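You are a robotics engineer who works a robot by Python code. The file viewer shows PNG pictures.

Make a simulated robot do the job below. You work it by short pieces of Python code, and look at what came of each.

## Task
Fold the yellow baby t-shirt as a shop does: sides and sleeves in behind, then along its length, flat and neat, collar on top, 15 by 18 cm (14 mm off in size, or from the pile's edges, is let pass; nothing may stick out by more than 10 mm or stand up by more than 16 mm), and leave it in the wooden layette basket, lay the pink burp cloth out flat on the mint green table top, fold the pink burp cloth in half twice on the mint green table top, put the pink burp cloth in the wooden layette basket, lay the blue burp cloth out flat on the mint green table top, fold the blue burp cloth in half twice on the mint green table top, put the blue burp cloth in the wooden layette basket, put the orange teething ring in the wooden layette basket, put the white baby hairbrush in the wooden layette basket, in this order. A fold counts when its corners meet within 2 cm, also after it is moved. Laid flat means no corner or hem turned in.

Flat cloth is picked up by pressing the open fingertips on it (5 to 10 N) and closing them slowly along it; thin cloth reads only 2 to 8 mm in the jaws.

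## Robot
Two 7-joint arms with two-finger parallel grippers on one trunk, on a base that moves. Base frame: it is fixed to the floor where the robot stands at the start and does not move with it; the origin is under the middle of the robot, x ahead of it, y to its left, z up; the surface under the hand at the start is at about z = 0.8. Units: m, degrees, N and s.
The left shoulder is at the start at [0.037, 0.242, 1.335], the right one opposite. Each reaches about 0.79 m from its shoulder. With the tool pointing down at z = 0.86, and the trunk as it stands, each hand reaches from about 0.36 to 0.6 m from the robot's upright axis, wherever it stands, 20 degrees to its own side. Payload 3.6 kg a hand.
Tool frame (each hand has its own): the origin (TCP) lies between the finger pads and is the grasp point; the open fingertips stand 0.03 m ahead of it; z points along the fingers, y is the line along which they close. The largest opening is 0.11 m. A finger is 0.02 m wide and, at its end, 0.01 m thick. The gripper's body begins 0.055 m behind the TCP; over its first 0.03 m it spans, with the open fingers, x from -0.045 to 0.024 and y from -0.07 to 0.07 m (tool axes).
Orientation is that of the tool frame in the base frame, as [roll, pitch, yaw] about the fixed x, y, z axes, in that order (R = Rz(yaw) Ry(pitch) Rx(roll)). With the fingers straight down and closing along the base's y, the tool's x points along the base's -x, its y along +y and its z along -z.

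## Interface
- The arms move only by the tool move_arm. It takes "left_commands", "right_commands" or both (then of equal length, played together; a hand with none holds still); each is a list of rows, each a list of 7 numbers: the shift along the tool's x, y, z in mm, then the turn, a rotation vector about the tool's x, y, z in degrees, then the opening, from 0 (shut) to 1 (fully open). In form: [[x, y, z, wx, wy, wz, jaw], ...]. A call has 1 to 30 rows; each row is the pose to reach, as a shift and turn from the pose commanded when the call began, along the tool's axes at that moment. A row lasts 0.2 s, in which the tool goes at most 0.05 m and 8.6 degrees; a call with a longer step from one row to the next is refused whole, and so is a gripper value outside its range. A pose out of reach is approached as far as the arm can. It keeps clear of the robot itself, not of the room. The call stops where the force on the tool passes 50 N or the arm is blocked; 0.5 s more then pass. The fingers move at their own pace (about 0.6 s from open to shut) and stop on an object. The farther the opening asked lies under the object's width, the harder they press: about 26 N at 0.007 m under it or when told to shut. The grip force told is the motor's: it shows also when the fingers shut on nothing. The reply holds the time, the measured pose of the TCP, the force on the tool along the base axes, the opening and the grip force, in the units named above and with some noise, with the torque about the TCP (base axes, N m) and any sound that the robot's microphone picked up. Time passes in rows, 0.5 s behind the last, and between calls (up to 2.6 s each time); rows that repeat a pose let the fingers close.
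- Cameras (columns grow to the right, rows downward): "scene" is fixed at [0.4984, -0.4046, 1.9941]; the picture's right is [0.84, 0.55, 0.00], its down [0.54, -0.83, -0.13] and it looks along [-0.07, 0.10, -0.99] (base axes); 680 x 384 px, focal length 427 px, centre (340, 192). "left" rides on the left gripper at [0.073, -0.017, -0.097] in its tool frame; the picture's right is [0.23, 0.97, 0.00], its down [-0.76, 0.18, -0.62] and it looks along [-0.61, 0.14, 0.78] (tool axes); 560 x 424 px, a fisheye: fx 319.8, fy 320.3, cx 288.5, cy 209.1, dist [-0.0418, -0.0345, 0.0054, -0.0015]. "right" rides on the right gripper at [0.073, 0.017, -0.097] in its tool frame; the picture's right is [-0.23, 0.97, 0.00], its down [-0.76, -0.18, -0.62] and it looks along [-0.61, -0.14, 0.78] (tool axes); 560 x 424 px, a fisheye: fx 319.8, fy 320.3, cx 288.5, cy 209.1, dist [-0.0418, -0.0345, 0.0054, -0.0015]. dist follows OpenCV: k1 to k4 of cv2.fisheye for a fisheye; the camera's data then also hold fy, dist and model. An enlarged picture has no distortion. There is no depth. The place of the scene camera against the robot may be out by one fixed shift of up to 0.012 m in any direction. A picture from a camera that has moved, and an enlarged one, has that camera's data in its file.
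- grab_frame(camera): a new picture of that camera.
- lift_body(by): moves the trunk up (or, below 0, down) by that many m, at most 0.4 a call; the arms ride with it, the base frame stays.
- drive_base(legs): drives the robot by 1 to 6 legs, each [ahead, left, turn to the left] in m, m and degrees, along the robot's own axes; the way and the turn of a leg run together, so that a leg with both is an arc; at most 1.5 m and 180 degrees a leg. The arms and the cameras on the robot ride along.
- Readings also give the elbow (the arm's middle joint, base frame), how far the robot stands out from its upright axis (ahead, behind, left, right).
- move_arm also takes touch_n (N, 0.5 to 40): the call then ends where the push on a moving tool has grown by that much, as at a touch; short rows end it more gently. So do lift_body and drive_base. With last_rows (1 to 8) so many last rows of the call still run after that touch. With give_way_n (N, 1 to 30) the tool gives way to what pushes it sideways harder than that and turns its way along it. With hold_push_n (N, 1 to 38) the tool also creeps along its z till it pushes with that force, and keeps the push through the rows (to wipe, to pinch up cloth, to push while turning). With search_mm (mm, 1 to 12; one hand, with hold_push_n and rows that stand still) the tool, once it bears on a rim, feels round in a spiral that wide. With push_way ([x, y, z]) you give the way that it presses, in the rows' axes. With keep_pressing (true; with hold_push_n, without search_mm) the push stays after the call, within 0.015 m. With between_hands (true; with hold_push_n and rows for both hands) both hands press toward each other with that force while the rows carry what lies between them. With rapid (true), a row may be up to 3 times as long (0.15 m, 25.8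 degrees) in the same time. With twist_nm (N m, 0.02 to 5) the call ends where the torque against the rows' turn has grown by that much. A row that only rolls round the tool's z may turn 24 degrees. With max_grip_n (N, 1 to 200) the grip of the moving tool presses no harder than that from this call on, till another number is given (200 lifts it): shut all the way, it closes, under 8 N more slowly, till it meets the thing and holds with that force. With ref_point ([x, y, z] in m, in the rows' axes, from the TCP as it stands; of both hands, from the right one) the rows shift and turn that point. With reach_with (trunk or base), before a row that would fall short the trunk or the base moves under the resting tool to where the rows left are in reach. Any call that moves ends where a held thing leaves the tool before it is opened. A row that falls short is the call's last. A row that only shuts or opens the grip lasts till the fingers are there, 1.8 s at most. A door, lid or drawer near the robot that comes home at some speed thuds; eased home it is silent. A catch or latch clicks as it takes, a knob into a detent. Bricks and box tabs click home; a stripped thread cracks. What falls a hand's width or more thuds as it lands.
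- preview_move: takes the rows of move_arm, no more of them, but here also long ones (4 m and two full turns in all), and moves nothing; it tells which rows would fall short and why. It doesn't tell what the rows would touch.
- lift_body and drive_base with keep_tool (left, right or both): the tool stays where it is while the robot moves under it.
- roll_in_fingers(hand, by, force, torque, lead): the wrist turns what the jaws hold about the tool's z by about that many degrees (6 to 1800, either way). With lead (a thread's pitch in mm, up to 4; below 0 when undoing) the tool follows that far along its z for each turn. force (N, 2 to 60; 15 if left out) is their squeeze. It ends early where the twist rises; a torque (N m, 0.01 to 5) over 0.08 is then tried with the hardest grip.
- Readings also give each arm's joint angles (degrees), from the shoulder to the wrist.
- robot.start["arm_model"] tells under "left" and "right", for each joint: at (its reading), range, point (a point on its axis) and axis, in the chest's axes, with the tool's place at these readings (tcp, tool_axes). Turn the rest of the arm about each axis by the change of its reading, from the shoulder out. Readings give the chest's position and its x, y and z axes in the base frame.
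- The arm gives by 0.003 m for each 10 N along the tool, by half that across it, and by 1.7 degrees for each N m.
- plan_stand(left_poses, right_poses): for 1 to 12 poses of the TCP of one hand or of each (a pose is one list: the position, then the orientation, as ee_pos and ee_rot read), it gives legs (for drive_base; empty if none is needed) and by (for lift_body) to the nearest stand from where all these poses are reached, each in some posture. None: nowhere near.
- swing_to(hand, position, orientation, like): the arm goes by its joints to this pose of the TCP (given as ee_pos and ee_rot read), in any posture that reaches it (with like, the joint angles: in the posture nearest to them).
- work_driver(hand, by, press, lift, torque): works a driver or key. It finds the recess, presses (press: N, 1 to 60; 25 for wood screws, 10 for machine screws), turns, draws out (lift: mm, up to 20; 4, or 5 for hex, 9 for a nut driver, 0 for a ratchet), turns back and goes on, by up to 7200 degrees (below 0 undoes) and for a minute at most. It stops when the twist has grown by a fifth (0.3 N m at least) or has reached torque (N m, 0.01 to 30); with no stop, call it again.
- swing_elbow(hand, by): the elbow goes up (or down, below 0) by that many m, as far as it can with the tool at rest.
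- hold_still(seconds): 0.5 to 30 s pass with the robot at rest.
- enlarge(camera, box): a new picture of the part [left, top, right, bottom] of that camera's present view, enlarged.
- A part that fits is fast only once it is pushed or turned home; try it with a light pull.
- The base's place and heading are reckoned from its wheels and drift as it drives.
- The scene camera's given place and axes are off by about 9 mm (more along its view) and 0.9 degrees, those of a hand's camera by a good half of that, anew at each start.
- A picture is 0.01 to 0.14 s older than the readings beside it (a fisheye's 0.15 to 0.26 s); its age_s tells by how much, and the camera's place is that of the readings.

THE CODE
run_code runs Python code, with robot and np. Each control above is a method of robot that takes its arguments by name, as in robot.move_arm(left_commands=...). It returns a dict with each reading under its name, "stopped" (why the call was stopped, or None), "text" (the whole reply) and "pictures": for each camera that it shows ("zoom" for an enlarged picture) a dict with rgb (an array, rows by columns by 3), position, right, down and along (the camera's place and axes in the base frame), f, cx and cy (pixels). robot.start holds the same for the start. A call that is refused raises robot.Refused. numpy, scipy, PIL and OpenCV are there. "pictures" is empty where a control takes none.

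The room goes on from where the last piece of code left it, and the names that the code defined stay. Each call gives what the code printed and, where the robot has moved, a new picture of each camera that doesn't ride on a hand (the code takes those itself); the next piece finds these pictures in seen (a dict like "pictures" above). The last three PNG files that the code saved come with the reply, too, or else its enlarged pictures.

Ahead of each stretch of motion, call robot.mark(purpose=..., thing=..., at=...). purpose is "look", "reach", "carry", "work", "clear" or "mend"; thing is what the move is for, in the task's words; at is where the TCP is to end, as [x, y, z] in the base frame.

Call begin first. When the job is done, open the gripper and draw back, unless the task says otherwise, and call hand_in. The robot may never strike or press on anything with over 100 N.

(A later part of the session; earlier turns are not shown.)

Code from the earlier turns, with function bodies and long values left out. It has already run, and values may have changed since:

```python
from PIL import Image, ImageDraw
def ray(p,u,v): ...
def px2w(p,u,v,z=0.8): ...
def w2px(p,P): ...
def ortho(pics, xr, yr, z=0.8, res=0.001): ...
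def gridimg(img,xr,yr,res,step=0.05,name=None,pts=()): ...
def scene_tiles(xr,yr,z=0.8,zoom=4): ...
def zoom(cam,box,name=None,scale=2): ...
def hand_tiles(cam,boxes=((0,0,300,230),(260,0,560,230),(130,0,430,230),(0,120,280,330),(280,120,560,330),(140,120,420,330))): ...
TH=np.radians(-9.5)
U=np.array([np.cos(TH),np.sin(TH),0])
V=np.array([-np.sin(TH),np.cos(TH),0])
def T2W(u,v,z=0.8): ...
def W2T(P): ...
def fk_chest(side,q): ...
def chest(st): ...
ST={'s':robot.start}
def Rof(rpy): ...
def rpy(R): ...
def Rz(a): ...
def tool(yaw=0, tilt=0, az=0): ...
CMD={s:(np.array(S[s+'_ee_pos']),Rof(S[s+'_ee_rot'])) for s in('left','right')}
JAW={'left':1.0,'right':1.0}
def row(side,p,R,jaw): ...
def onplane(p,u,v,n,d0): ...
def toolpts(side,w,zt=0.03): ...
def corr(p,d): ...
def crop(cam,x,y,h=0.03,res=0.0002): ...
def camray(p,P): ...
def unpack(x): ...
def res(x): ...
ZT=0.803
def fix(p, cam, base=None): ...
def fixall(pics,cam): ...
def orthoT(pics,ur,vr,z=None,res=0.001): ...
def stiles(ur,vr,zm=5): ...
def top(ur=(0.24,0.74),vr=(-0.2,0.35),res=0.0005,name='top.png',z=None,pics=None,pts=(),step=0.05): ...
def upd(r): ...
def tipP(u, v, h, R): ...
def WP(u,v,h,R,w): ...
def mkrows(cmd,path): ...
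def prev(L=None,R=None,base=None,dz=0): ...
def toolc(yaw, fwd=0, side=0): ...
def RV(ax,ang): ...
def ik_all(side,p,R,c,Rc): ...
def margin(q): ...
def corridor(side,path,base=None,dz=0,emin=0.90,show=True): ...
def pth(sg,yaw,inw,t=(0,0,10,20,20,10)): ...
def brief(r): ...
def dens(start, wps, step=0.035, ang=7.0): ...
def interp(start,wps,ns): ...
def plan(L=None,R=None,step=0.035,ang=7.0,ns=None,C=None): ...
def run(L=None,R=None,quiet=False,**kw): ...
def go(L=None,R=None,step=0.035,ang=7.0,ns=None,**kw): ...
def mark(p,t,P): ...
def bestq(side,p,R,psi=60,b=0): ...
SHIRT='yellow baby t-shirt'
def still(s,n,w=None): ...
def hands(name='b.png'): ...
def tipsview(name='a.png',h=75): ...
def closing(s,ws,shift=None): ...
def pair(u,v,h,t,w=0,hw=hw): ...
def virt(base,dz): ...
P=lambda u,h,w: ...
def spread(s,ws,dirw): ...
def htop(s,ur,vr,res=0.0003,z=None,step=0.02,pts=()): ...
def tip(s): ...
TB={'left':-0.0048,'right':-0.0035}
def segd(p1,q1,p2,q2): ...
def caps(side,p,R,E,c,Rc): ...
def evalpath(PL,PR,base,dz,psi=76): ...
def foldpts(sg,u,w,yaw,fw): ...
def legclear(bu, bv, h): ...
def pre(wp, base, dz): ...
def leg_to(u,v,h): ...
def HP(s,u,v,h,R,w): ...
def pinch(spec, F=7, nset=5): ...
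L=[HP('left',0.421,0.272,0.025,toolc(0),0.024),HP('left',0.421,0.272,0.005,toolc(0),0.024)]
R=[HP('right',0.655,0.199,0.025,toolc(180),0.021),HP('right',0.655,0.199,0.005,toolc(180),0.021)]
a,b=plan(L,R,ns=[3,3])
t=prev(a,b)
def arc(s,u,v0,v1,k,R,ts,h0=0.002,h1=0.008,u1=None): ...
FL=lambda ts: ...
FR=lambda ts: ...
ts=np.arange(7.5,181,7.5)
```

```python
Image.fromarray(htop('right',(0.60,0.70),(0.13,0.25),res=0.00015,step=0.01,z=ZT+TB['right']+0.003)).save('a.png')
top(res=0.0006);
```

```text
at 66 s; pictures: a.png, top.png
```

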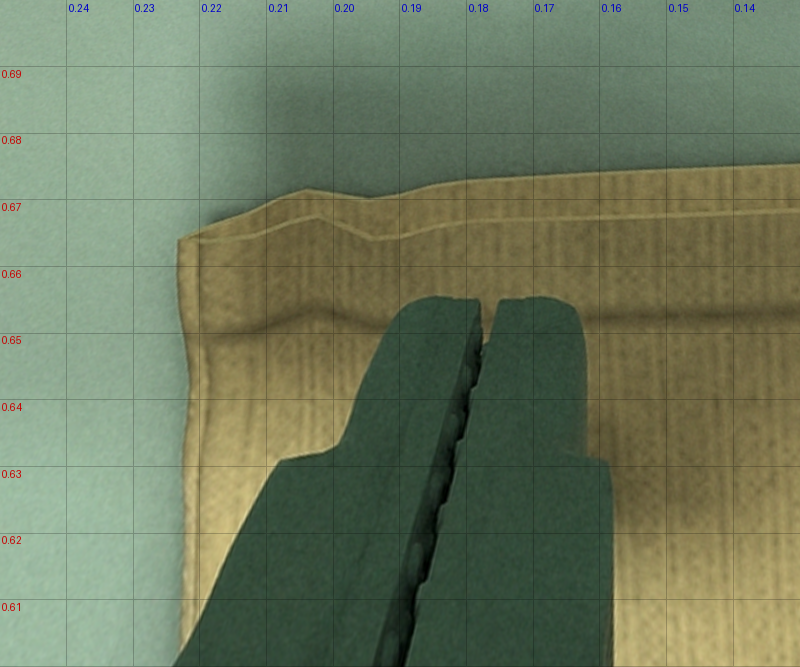

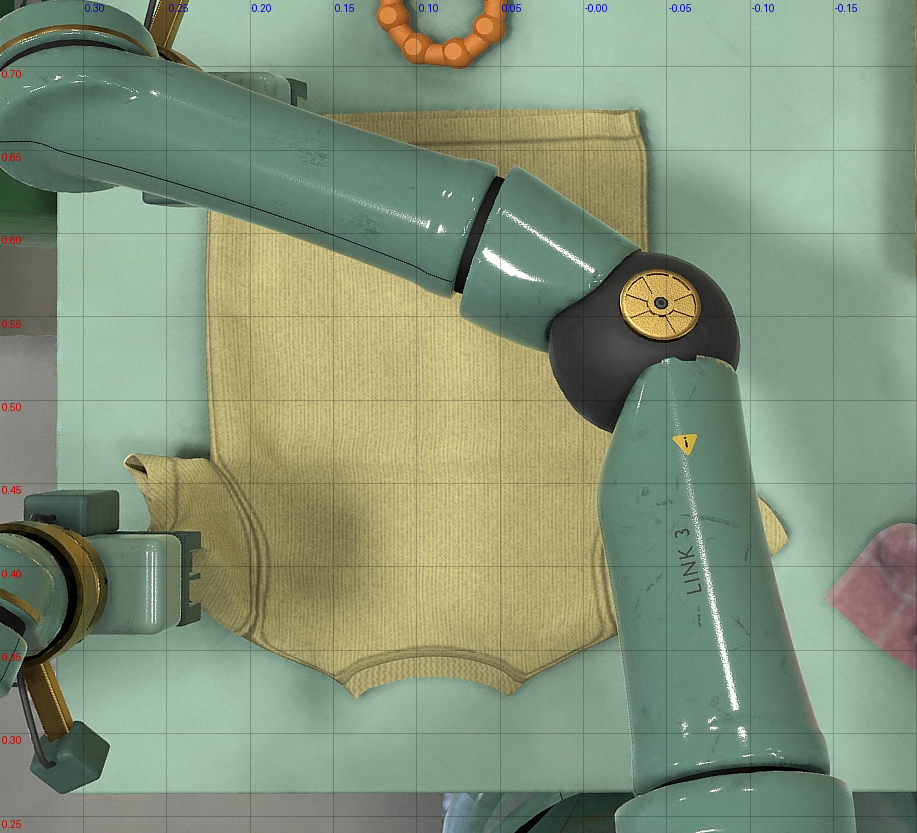

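```python
def pinch(spec,F=7,nset=5,lead=1):
    P={}
    n=max(int(np.ceil((JAW[s]*0.11-0.012)/0.0045)) for s in spec)
    for s,d in spec.items():
        p,R=CMD[s]; w0=JAW[s]*0.11; ws=[w0]*nset+list(np.linspace(w0,0.012,n+1)[1:])+[0.0,0.0]
        wp=ws[lead:]+[0.0]*lead   # the arm lags the fingers, so its shift is sent one row early
        y=0 if d is None else R[:,1]*np.sign(R[:,1]@d)
        P[s]=[(p+y*(w0-max(x,0.003))/2,R,w/0.11) for w,x in zip(ws,wp)]
    return run(P.get('left'),P.get('right'),hold_push_n=F)
R=[HP('right',0.655,0.2055,0.02,toolc(180),0.028),HP('right',0.655,0.2055,0.005,toolc(180),0.028)]
mark('mend',SHIRT,R[-1][0]); r=go(None,R,ns=[3,2],quiet=True)
z0=zoom('right',[198,60,378,240])
r=pinch({'right':-V}); z1=zoom('right',[198,60,378,240]); Image.fromarray(np.hstack([z0['rgb'],z1['rgb']])).save('a.png')
```

```text
t 70.8 stopped: None
 left: tip uvh [0.4211 0.2077 0.0708] F [0.4, -0.1, -0.4] w 0.0022 g 6.1 q [ 111   16 -104  114  120  -91   98] elbow [0.31 0.46 1.16]
 right: tip uvh [ 0.6543  0.1933 -0.0019] F [0.3, 0.5, 5.8] w 0.0038 g 26.5 q [  74   10  -58   66   97 -123  -68] elbow [ 0.53 -0.07  0.99]
 base [0.074 0.022] 24.8 chest z 1.1256
  ["right joints allow a turn about the tool's z of: [240.0, -100.0]"]
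at 71 s; pictures: scene, a.png
```

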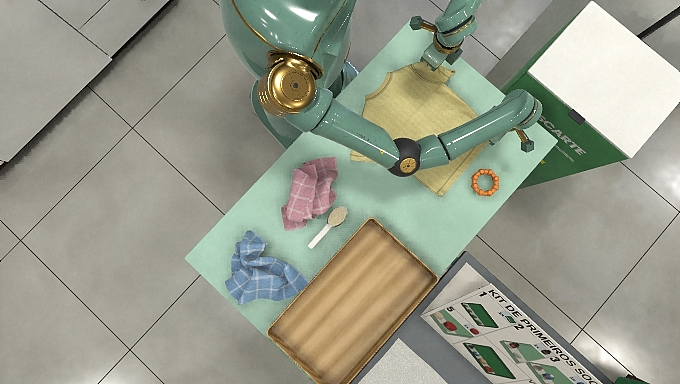

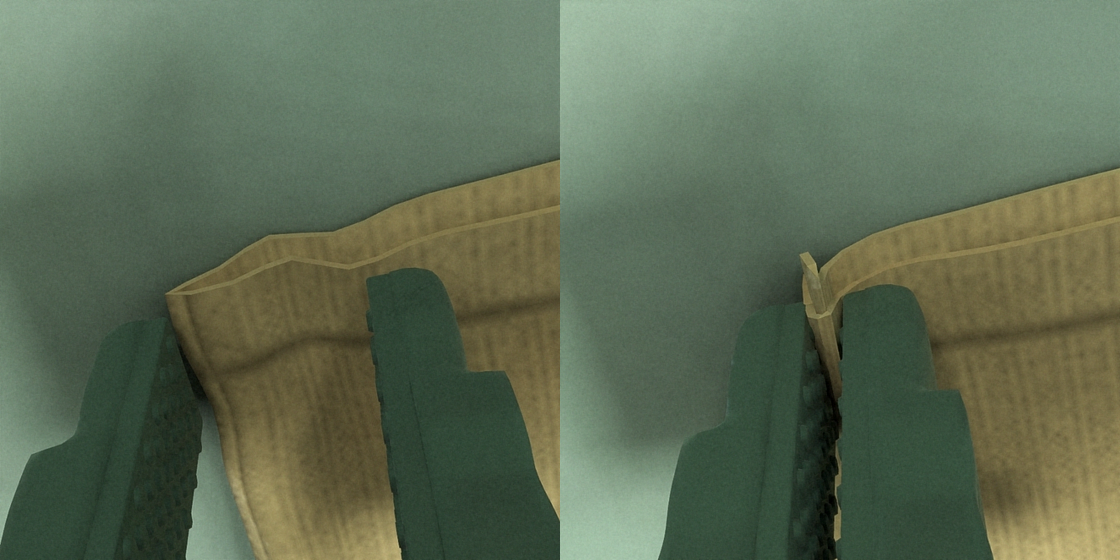

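```python
tsL=np.linspace(60,180,17)[1:]; tsR=np.linspace(0,180,17)[1:]
a=arc('left',0.4214,0.2624,0.056,0.8,toolc(0),tsL); b=arc('right',0.6545,0.193,0.139,0.9,toolc(180),tsR)
t=prev(a,b); print(t); mark('work',SHIRT,a[-1][0])
if t.startswith('every'):
    r=run(a,b); tipsview(h=120); hands(); top(res=0.0006)
```

```text
every row is in reach
t 74.5 stopped: None
 left: tip uvh [0.4221 0.0567 0.0033] F [0.4, 0.0, 0.6] w 0.0023 g 5.9 q [ 103  -12 -108   98  113  -85  109] elbow [0.37 0.32 1.12]
 right: tip uvh [0.6538 0.139  0.0026] F [-0.6, 0.4, 3.7] w 0.0038 g 25.6 q [  72   21  -58   78  103 -127  -64] elbow [ 0.54 -0.12  0.98]
 base [0.074 0.022] 24.8 chest z 1.126
  ["left joints allow a turn about the tool's z of: [310.0, -80.0]", "right joints allow a turn about the tool's z of: [240.0, -110.0]"]
at 75 s; pictures: scene, a.png, b.png, top.png
```

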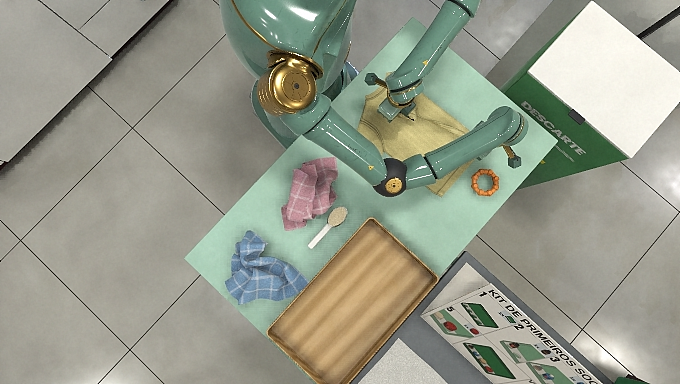

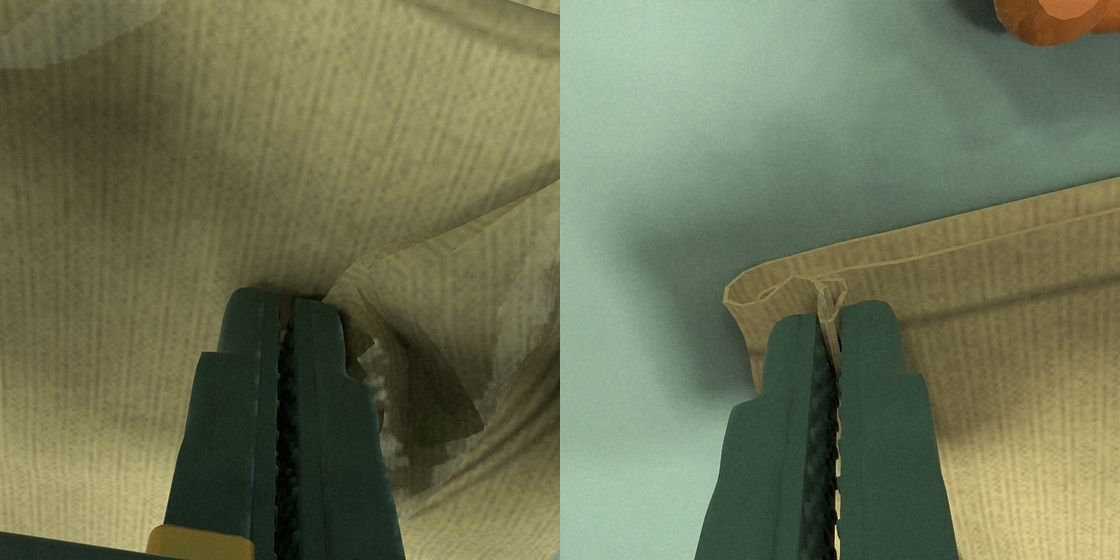

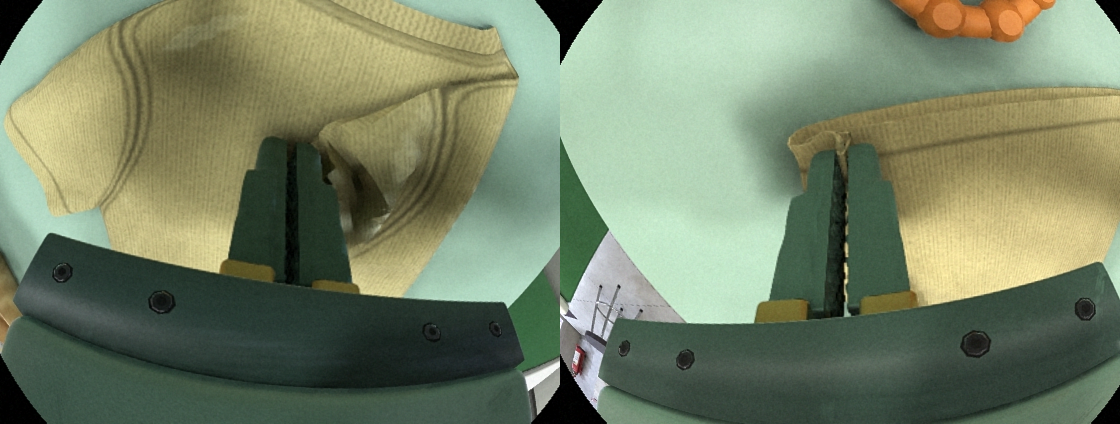

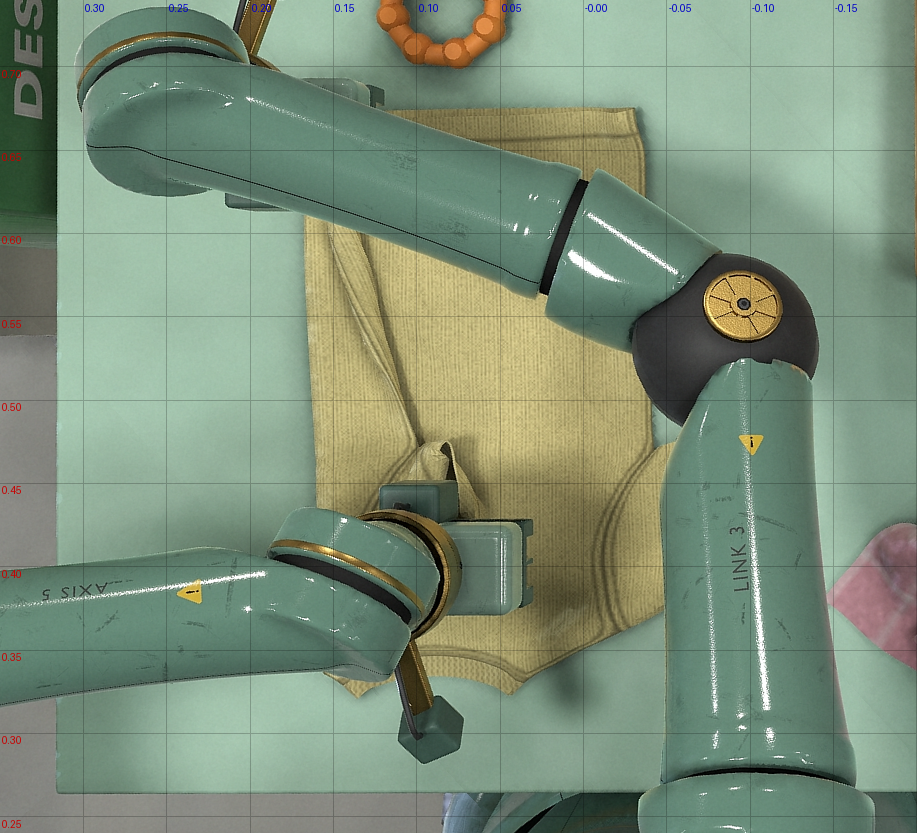

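```python
zoom('left',[280,30,540,290],'a.png')
Image.fromarray(np.hstack([htop('left',(0.30,0.52),(-0.02,0.19),res=0.0004),htop('right',(0.48,0.70),(0.0,0.21),res=0.0004)])).save('b.png')
```

```text
at 75 s; pictures: a.png, b.png
```

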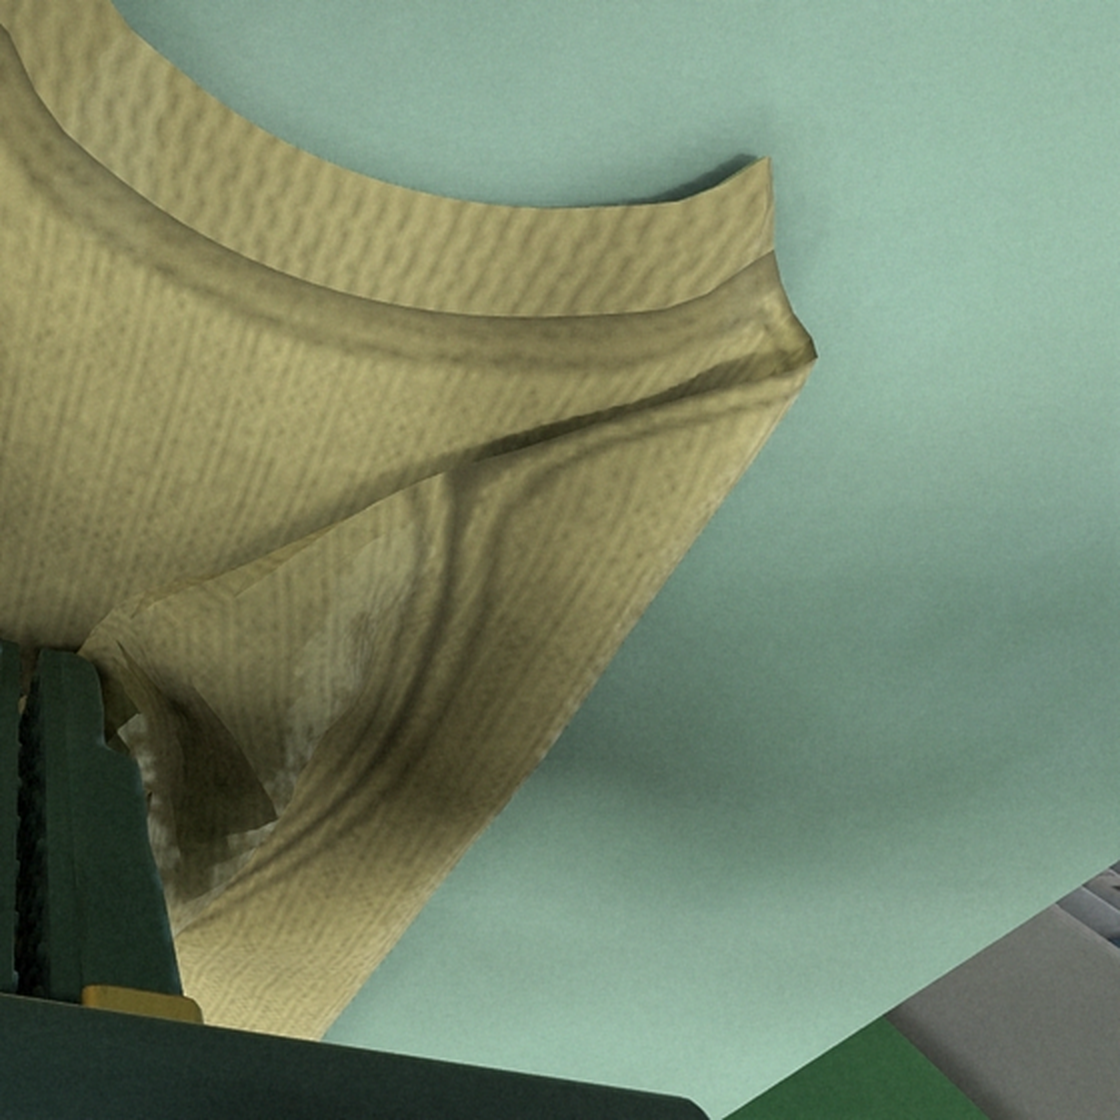

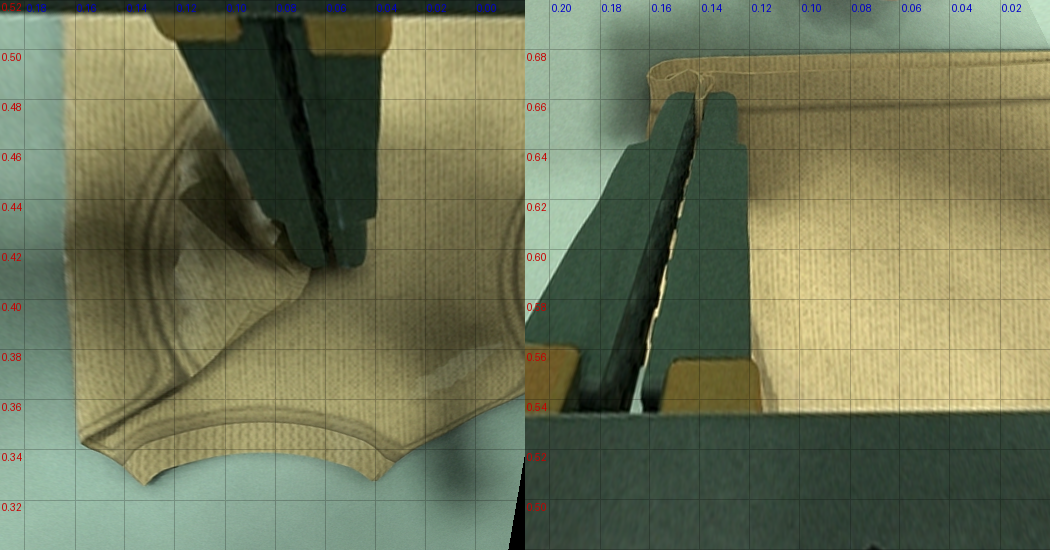

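```python
def sweepoff(s,d,w=0.018,base=0.0,reach=0.04,up=0.05):
    # d: unit table direction (du,dv) away from the fold; the trailing finger strokes the pinched end over
    t=tip(s); R=CMD[s][1]; d=np.array(d,float); o=t[:2]+d*(w-0.003)/2
    pts=[(o,0.010+base),(o+d*0.014,0.0105+base),(o+d*0.024,0.007+base),(o+d*reach,0.007+base),(o+d*(reach+0.004),up)]
    return [HP(s,p[0],p[1],h,R,w) for p,h in pts]
L=sweepoff('left',(0,-1)); R=sweepoff('right',(0,-1))
a,b=plan(L,R,ns=[2,2,2,2,2]); t=prev(a,b); print(t)
if t.startswith('every'):
    mark('clear',SHIRT,a[-1][0]); r=run(a,b); hands(); top(res=0.0006)
    zs=[zoom('left',[280,20,500,240]),zoom('right',[80,20,300,240])]; Image.fromarray(np.hstack([z['rgb'] for z in zs])).save('a.png')
```

```text
every row is in reach
t 77.9 stopped: None
 left: tip uvh [0.4226 0.0052 0.0444] F [0.3, -0.3, -0.4] w 0.0182 g 0.0 q [ 107  -20 -103   91  120  -90  112] elbow [0.37 0.28 1.14]
 right: tip uvh [0.654  0.0872 0.0456] F [-0.2, 0.2, 0.2] w 0.0178 g 0.0 q [  75   31  -60   89  115 -132  -58] elbow [ 0.55 -0.18  1.01]
 base [0.074 0.022] 24.8 chest z 1.1266
  ["left joints allow a turn about the tool's z of: [310.0, -70.0]", "right joints allow a turn about the tool's z of: [270.0, -130.0]"]
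at 78 s; pictures: scene, b.png, top.png, a.png
```

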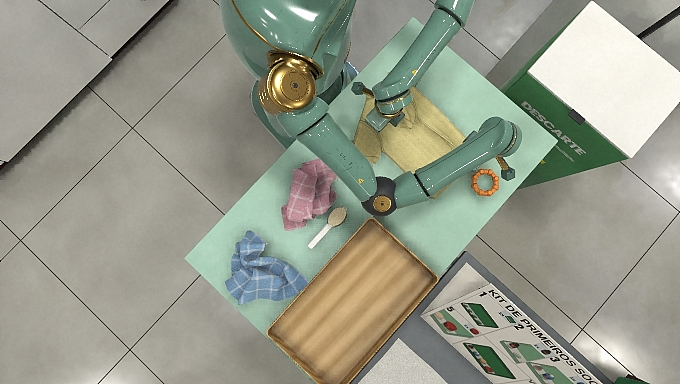

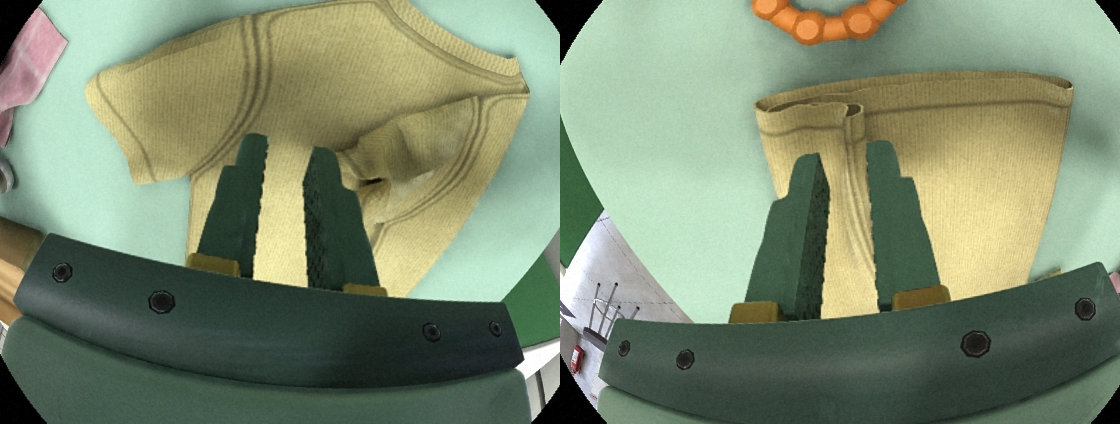

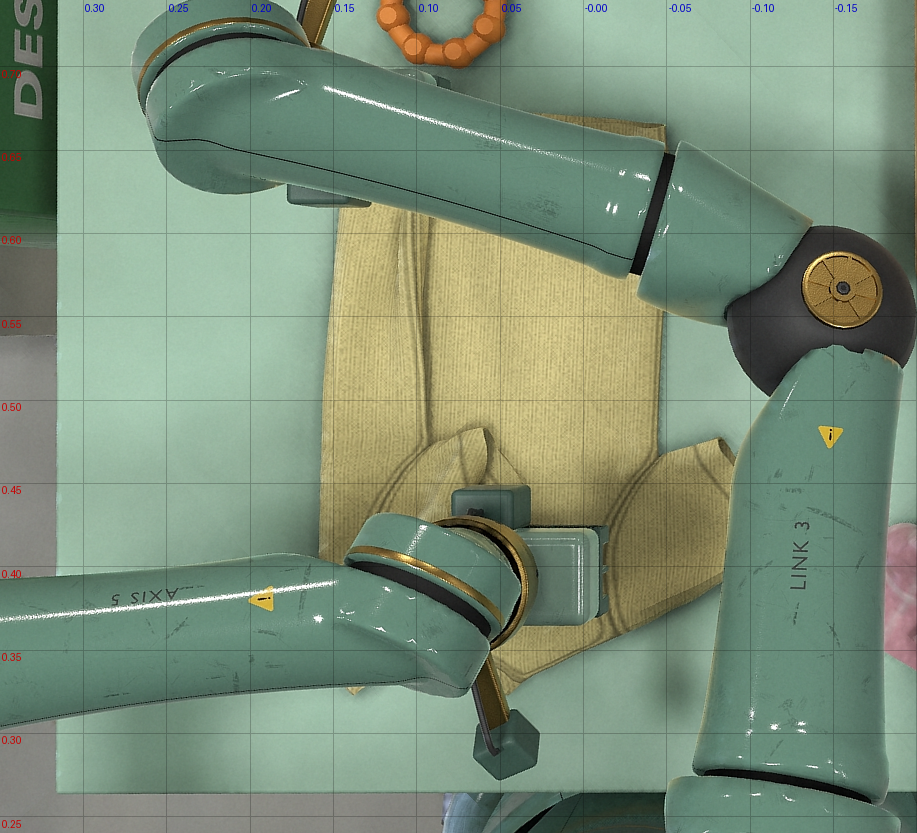

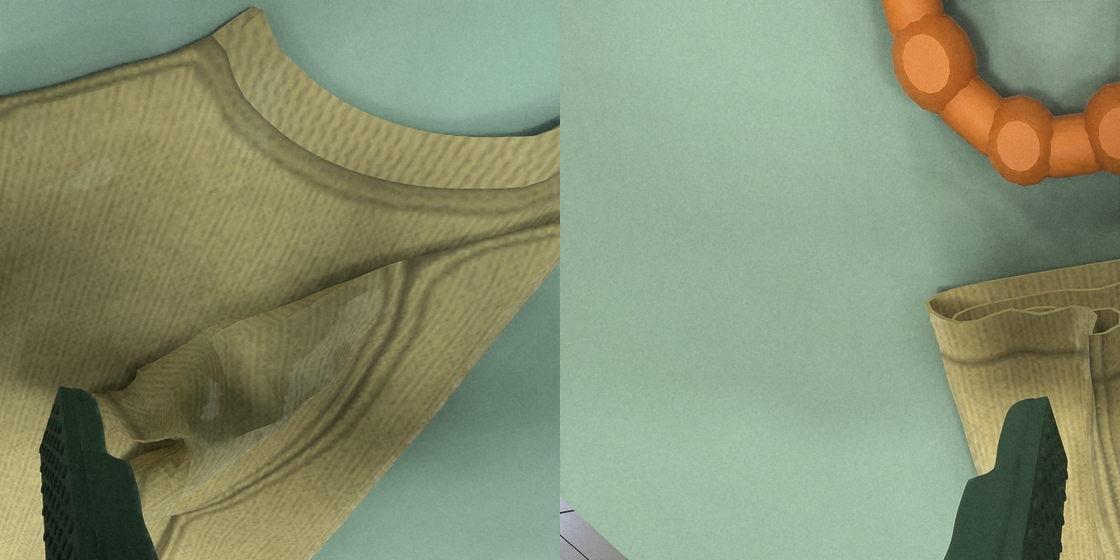

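```python
B2=(0.068,-0.12,25)
mark('reach',SHIRT,HP('left',0.417,-0.137,0.05,toolc(0),0)[0])
r=upd(robot.drive_base(legs=[leg_to(*B2)])); brief(r)
hands(); top(res=0.0006)
Image.fromarray(np.hstack([htop('left',(0.30,0.52),(-0.16,0.18),res=0.0005),htop('right',(0.48,0.70),(-0.10,0.18),res=0.0005)])).save('a.png')
```

```text
t 80.0 stopped: None
 left: tip uvh [ 0.4159 -0.1364  0.044 ] F [0.2, 0.0, -0.2] w 0.0182 g 0.1 q [ 107  -20 -103   91  120  -90  112] elbow [0.36 0.14 1.14]
 right: tip uvh [ 0.6474 -0.055   0.0456] F [-0.1, -0.3, 0.2] w 0.0178 g 0.1 q [  75   31  -60   89  115 -132  -58] elbow [ 0.55 -0.32  1.01]
 base [ 0.062 -0.125] 24.9 chest z 1.1264
at 80 s; pictures: scene, b.png, top.png, a.png
```

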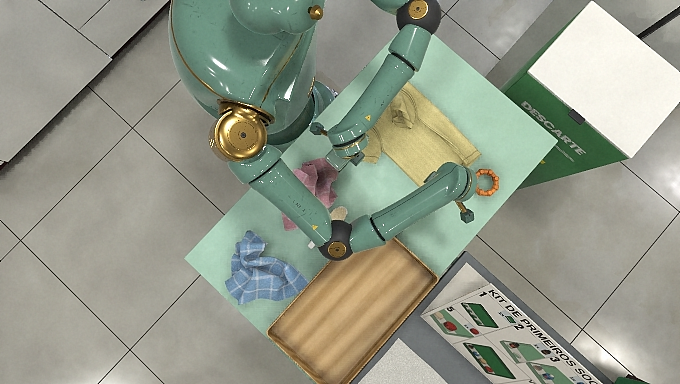

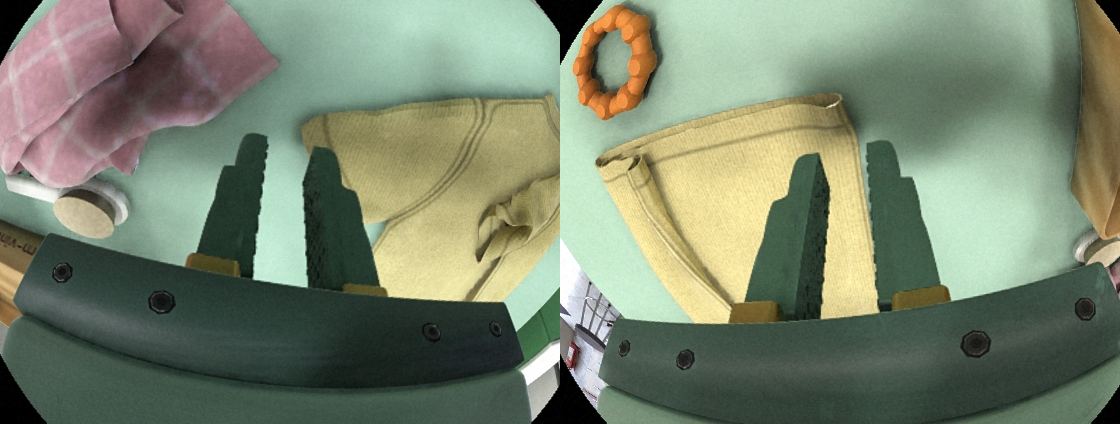

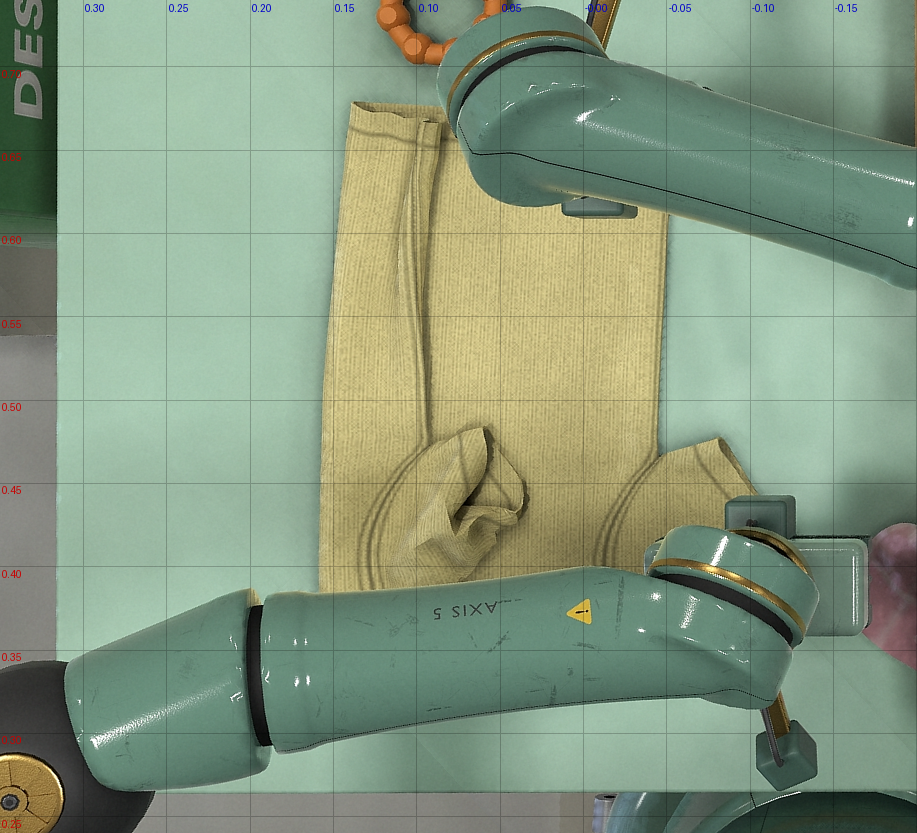

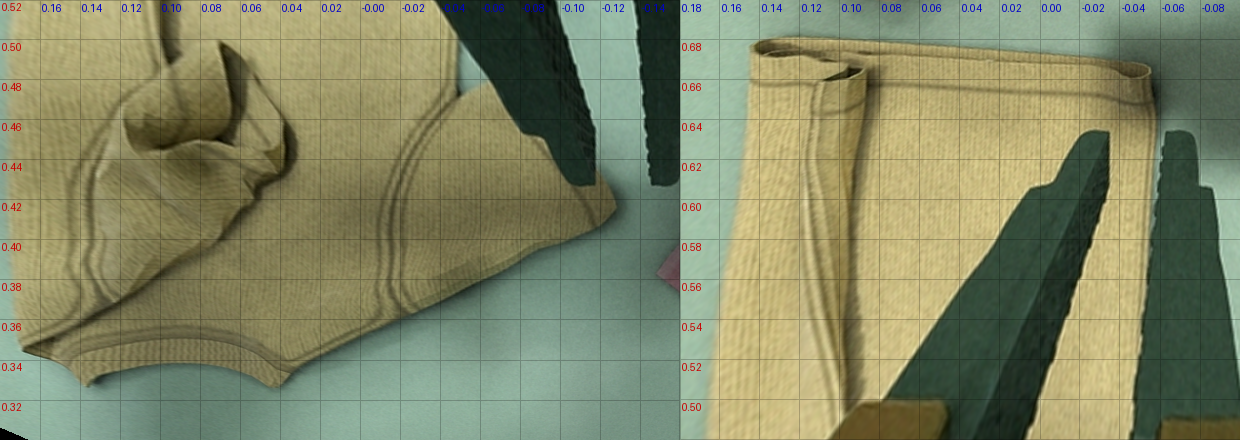

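```python
dS=np.array([0.24,-0.97]); dS/=np.linalg.norm(dS); azS=np.degrees(np.arctan2(dS[1],dS[0]))
RS=tool(14,1.0,azS)
L=[HP('left',0.412,0.0,0.06,toolc(7),0.008),HP('left',0.402,0.124,0.04,RS,0.004),HP('left',0.402,0.124,0.008,RS,0.004)]
a,_=plan(L,ns=[4,4,3]); t=prev(a); print(t)
if t.startswith('every'):
    mark('mend',SHIRT,a[-1][0]); r=run(a,quiet=True)
    r=run(still('left',6),hold_push_n=3.5); z0=robot.grab_frame(camera='left')['pictures']['left']
    r=run(spread('left',list(np.linspace(0.013,0.10,12)),dS[0]*U+dS[1]*V))
    z1=robot.grab_frame(camera='left')['pictures']['left']; Image.fromarray(np.hstack([z0['rgb'],z1['rgb']])).save('b.png'); top(res=0.0006)
```

```text
every row is in reach
t 84.0 stopped: None
 left: tip uvh [ 0.402   0.1237 -0.0008] F [-0.3, 0.0, 3.4] w 0.0041 g 0.0 q [ 103   26 -111  116  106  -83  104] elbow [0.26 0.36 1.12]
 right: tip uvh [ 0.6473 -0.055   0.0456] F [-0.2, 0.1, 0.1] w 0.0178 g 0.1 q [  75   31  -60   89  115 -132  -58] elbow [ 0.55 -0.32  1.01]
 base [ 0.062 -0.126] 25.0 chest z 1.1264
  ["left joints allow a turn about the tool's z of: [280.0, -70.0]"]
t 86.8 stopped: None
 left: tip uvh [0.4132 0.0775 0.0001] F [-0.1, 0.5, 1.9] w 0.1 g 0.0 q [ 103   17 -110  113  108  -84  109] elbow [0.3  0.33 1.12]
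 right: tip uvh [ 0.6474 -0.055   0.0456] F [-0.1, -0.2, 0.1] w 0.0178 g 0.1 q [  75   31  -60   89  115 -132  -58] elbow [ 0.55 -0.32  1.01]
 base [ 0.062 -0.126] 25.0 chest z 1.1264
  ["left joints allow a turn about the tool's z of: [290.0, -70.0]"]
at 87 s; pictures: scene, b.png, top.png
```

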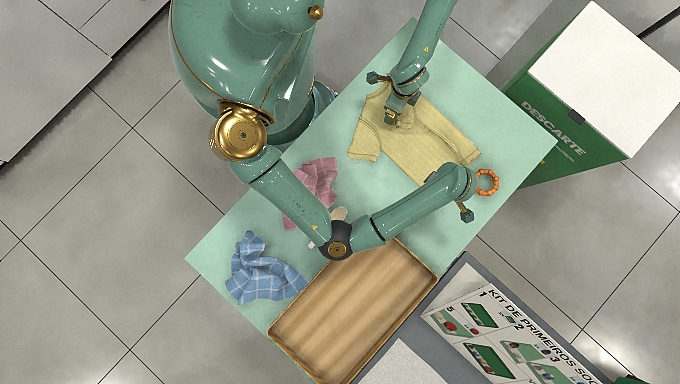

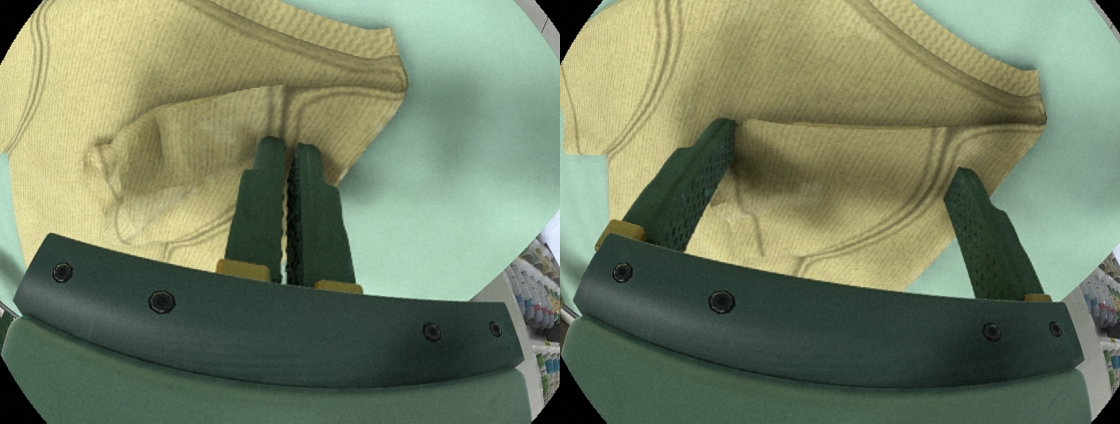

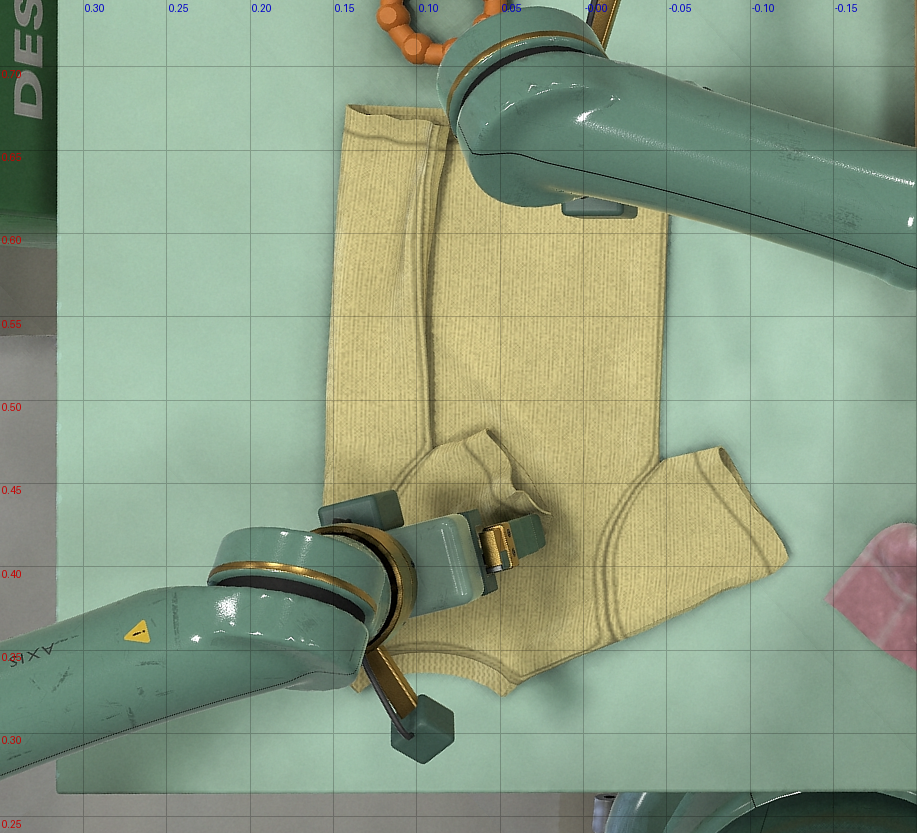

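```python
ax=np.array([0.52,-0.854]); RS=tool(31.5,2.0,np.degrees(np.arctan2(-ax[1],-ax[0]))); RH=tool(180,1.0,90)
t0=tip('left')
L=[HP('left',t0[0],t0[1],0.035,CMD['left'][1],0.10),HP('left',0.413,-0.06,0.05,toolc(25),0.035),HP('left',0.413,-0.108,0.022,RS,0.028)]
R=[HP('right',0.648,-0.055,0.05,toolc(180),0.018),HP('right',0.650,-0.048,0.045,toolc(180),0.028),HP('right',0.652,-0.043,0.022,RH,0.028)]
a,b=plan(L,R,ns=[2,5,3]); t=prev(a,b); print(t)
if t.startswith('every'):
    mark('reach',SHIRT,a[-1][0]); r=run(a,b)
    Image.fromarray(np.hstack([htop('left',(0.36,0.48),(-0.15,-0.05),res=0.0002,step=0.01,z=ZT-0.002),htop('right',(0.58,0.70),(-0.09,0.01),res=0.0002,step=0.01,z=ZT-0.001)])).save('a.png'); top(res=0.0006)
```

```text
every row is in reach
t 89.8 stopped: None
 left: tip uvh [ 0.4128 -0.1081  0.0177] F [0.2, -0.2, -0.1] w 0.0269 g 0.0 q [ 108  -18 -110   94  119  -83  139] elbow [0.36 0.15 1.15]
 right: tip uvh [ 0.6519 -0.0428  0.018 ] F [-0.3, 0.0, 0.6] w 0.0278 g 0.1 q [  71   28  -58   86  107 -128  -63] elbow [ 0.54 -0.31  0.99]
 base [ 0.062 -0.126] 25.0 chest z 1.1268
  ["left joints allow a turn about the tool's z of: [340.0, -40.0]", "right joints allow a turn about the tool's z of: [240.0, -120.0]"]
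at 90 s; pictures: scene, a.png, top.png
```

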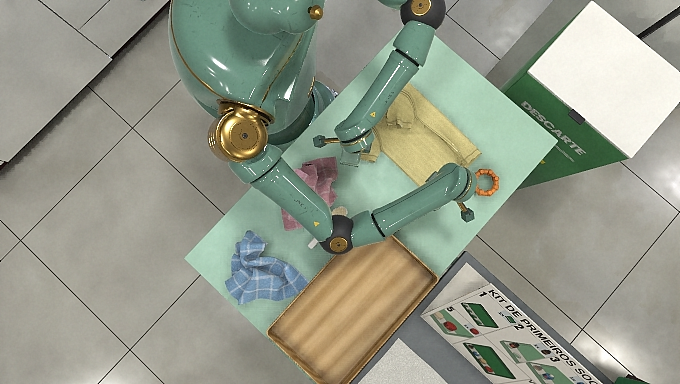

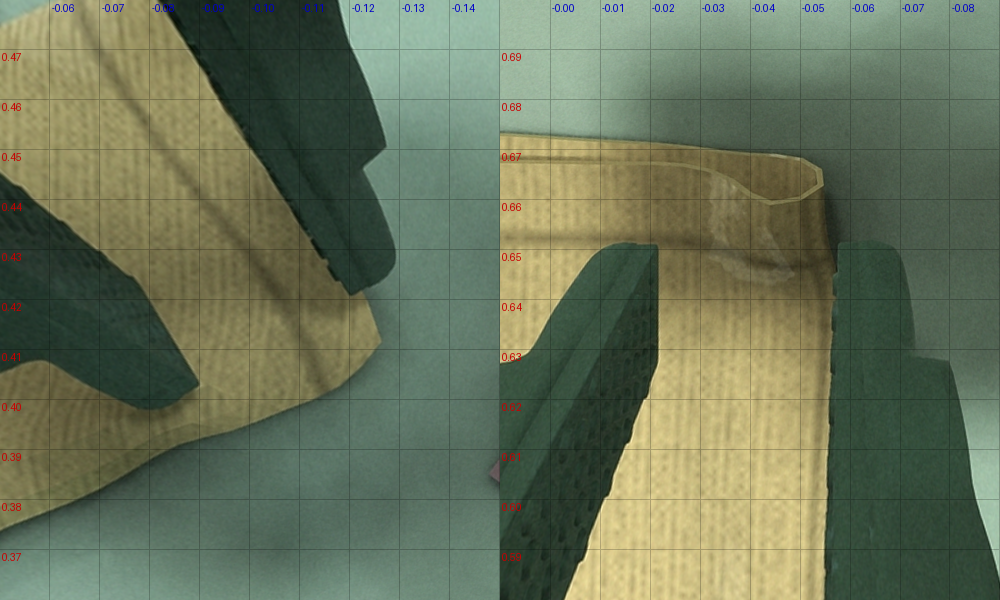

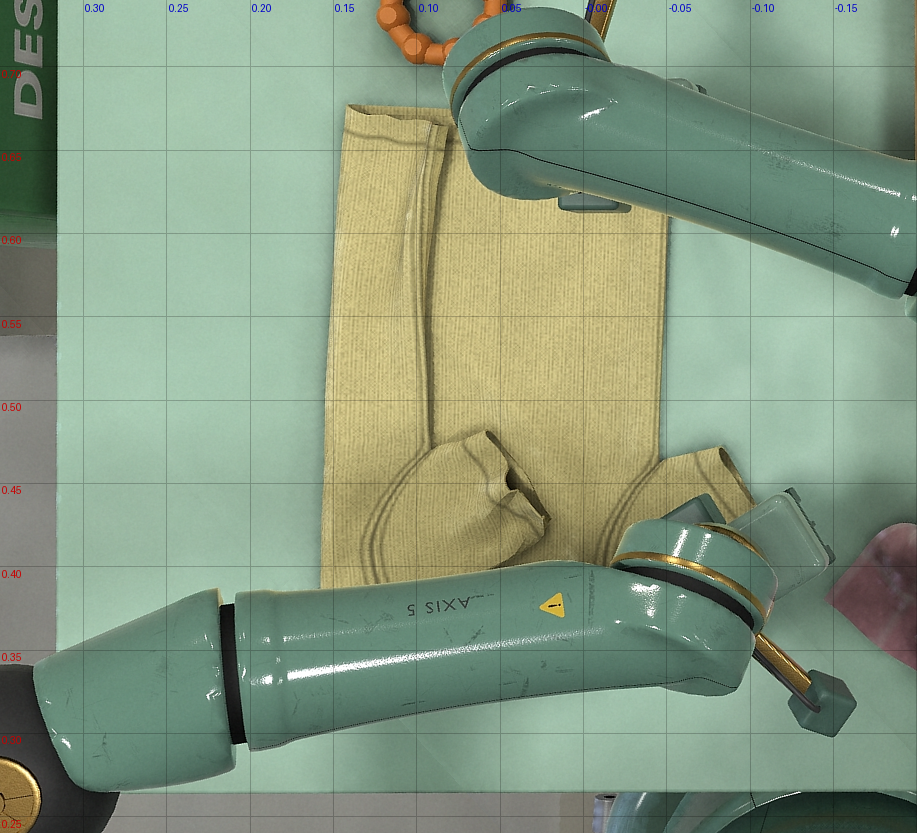

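```python
L=[HP('left',0.4135,-0.1095,0.005,RS,0.028)]; R=[HP('right',0.653,-0.0425,0.005,RH,0.028)]
JAW['left']=JAW['right']=0.028/0.11
r=go(L,R,ns=[2],quiet=True); z0=tipsview(h=90)
r=pinch({'left':V,'right':V}); z1=tipsview(h=90)
Image.fromarray(np.vstack([np.hstack([z['rgb'] for z in zz]) for zz in(z0,z1)])).save('a.png'); top(res=0.0006);
```

```text
t 97.8 stopped: None
 left: tip uvh [ 0.4068 -0.0994 -0.0026] F [0.0, 0.5, 7.8] w 0.0037 g 8.6 q [ 106  -16 -112   95  116  -81  139] elbow [0.36 0.16 1.13]
 right: tip uvh [ 0.6529 -0.0301 -0.0027] F [1.2, -0.1, 7.0] w 0.0043 g 25.6 q [  69   26  -57   82  102 -124  -66] elbow [ 0.53 -0.3   0.98]
 base [ 0.062 -0.126] 25.0 chest z 1.1269
  ["left joints allow a turn about the tool's z of: [330.0, -40.0]", "right joints allow a turn about the tool's z of: [240.0, -110.0]"]
at 98 s; pictures: scene, a.png, top.png
```

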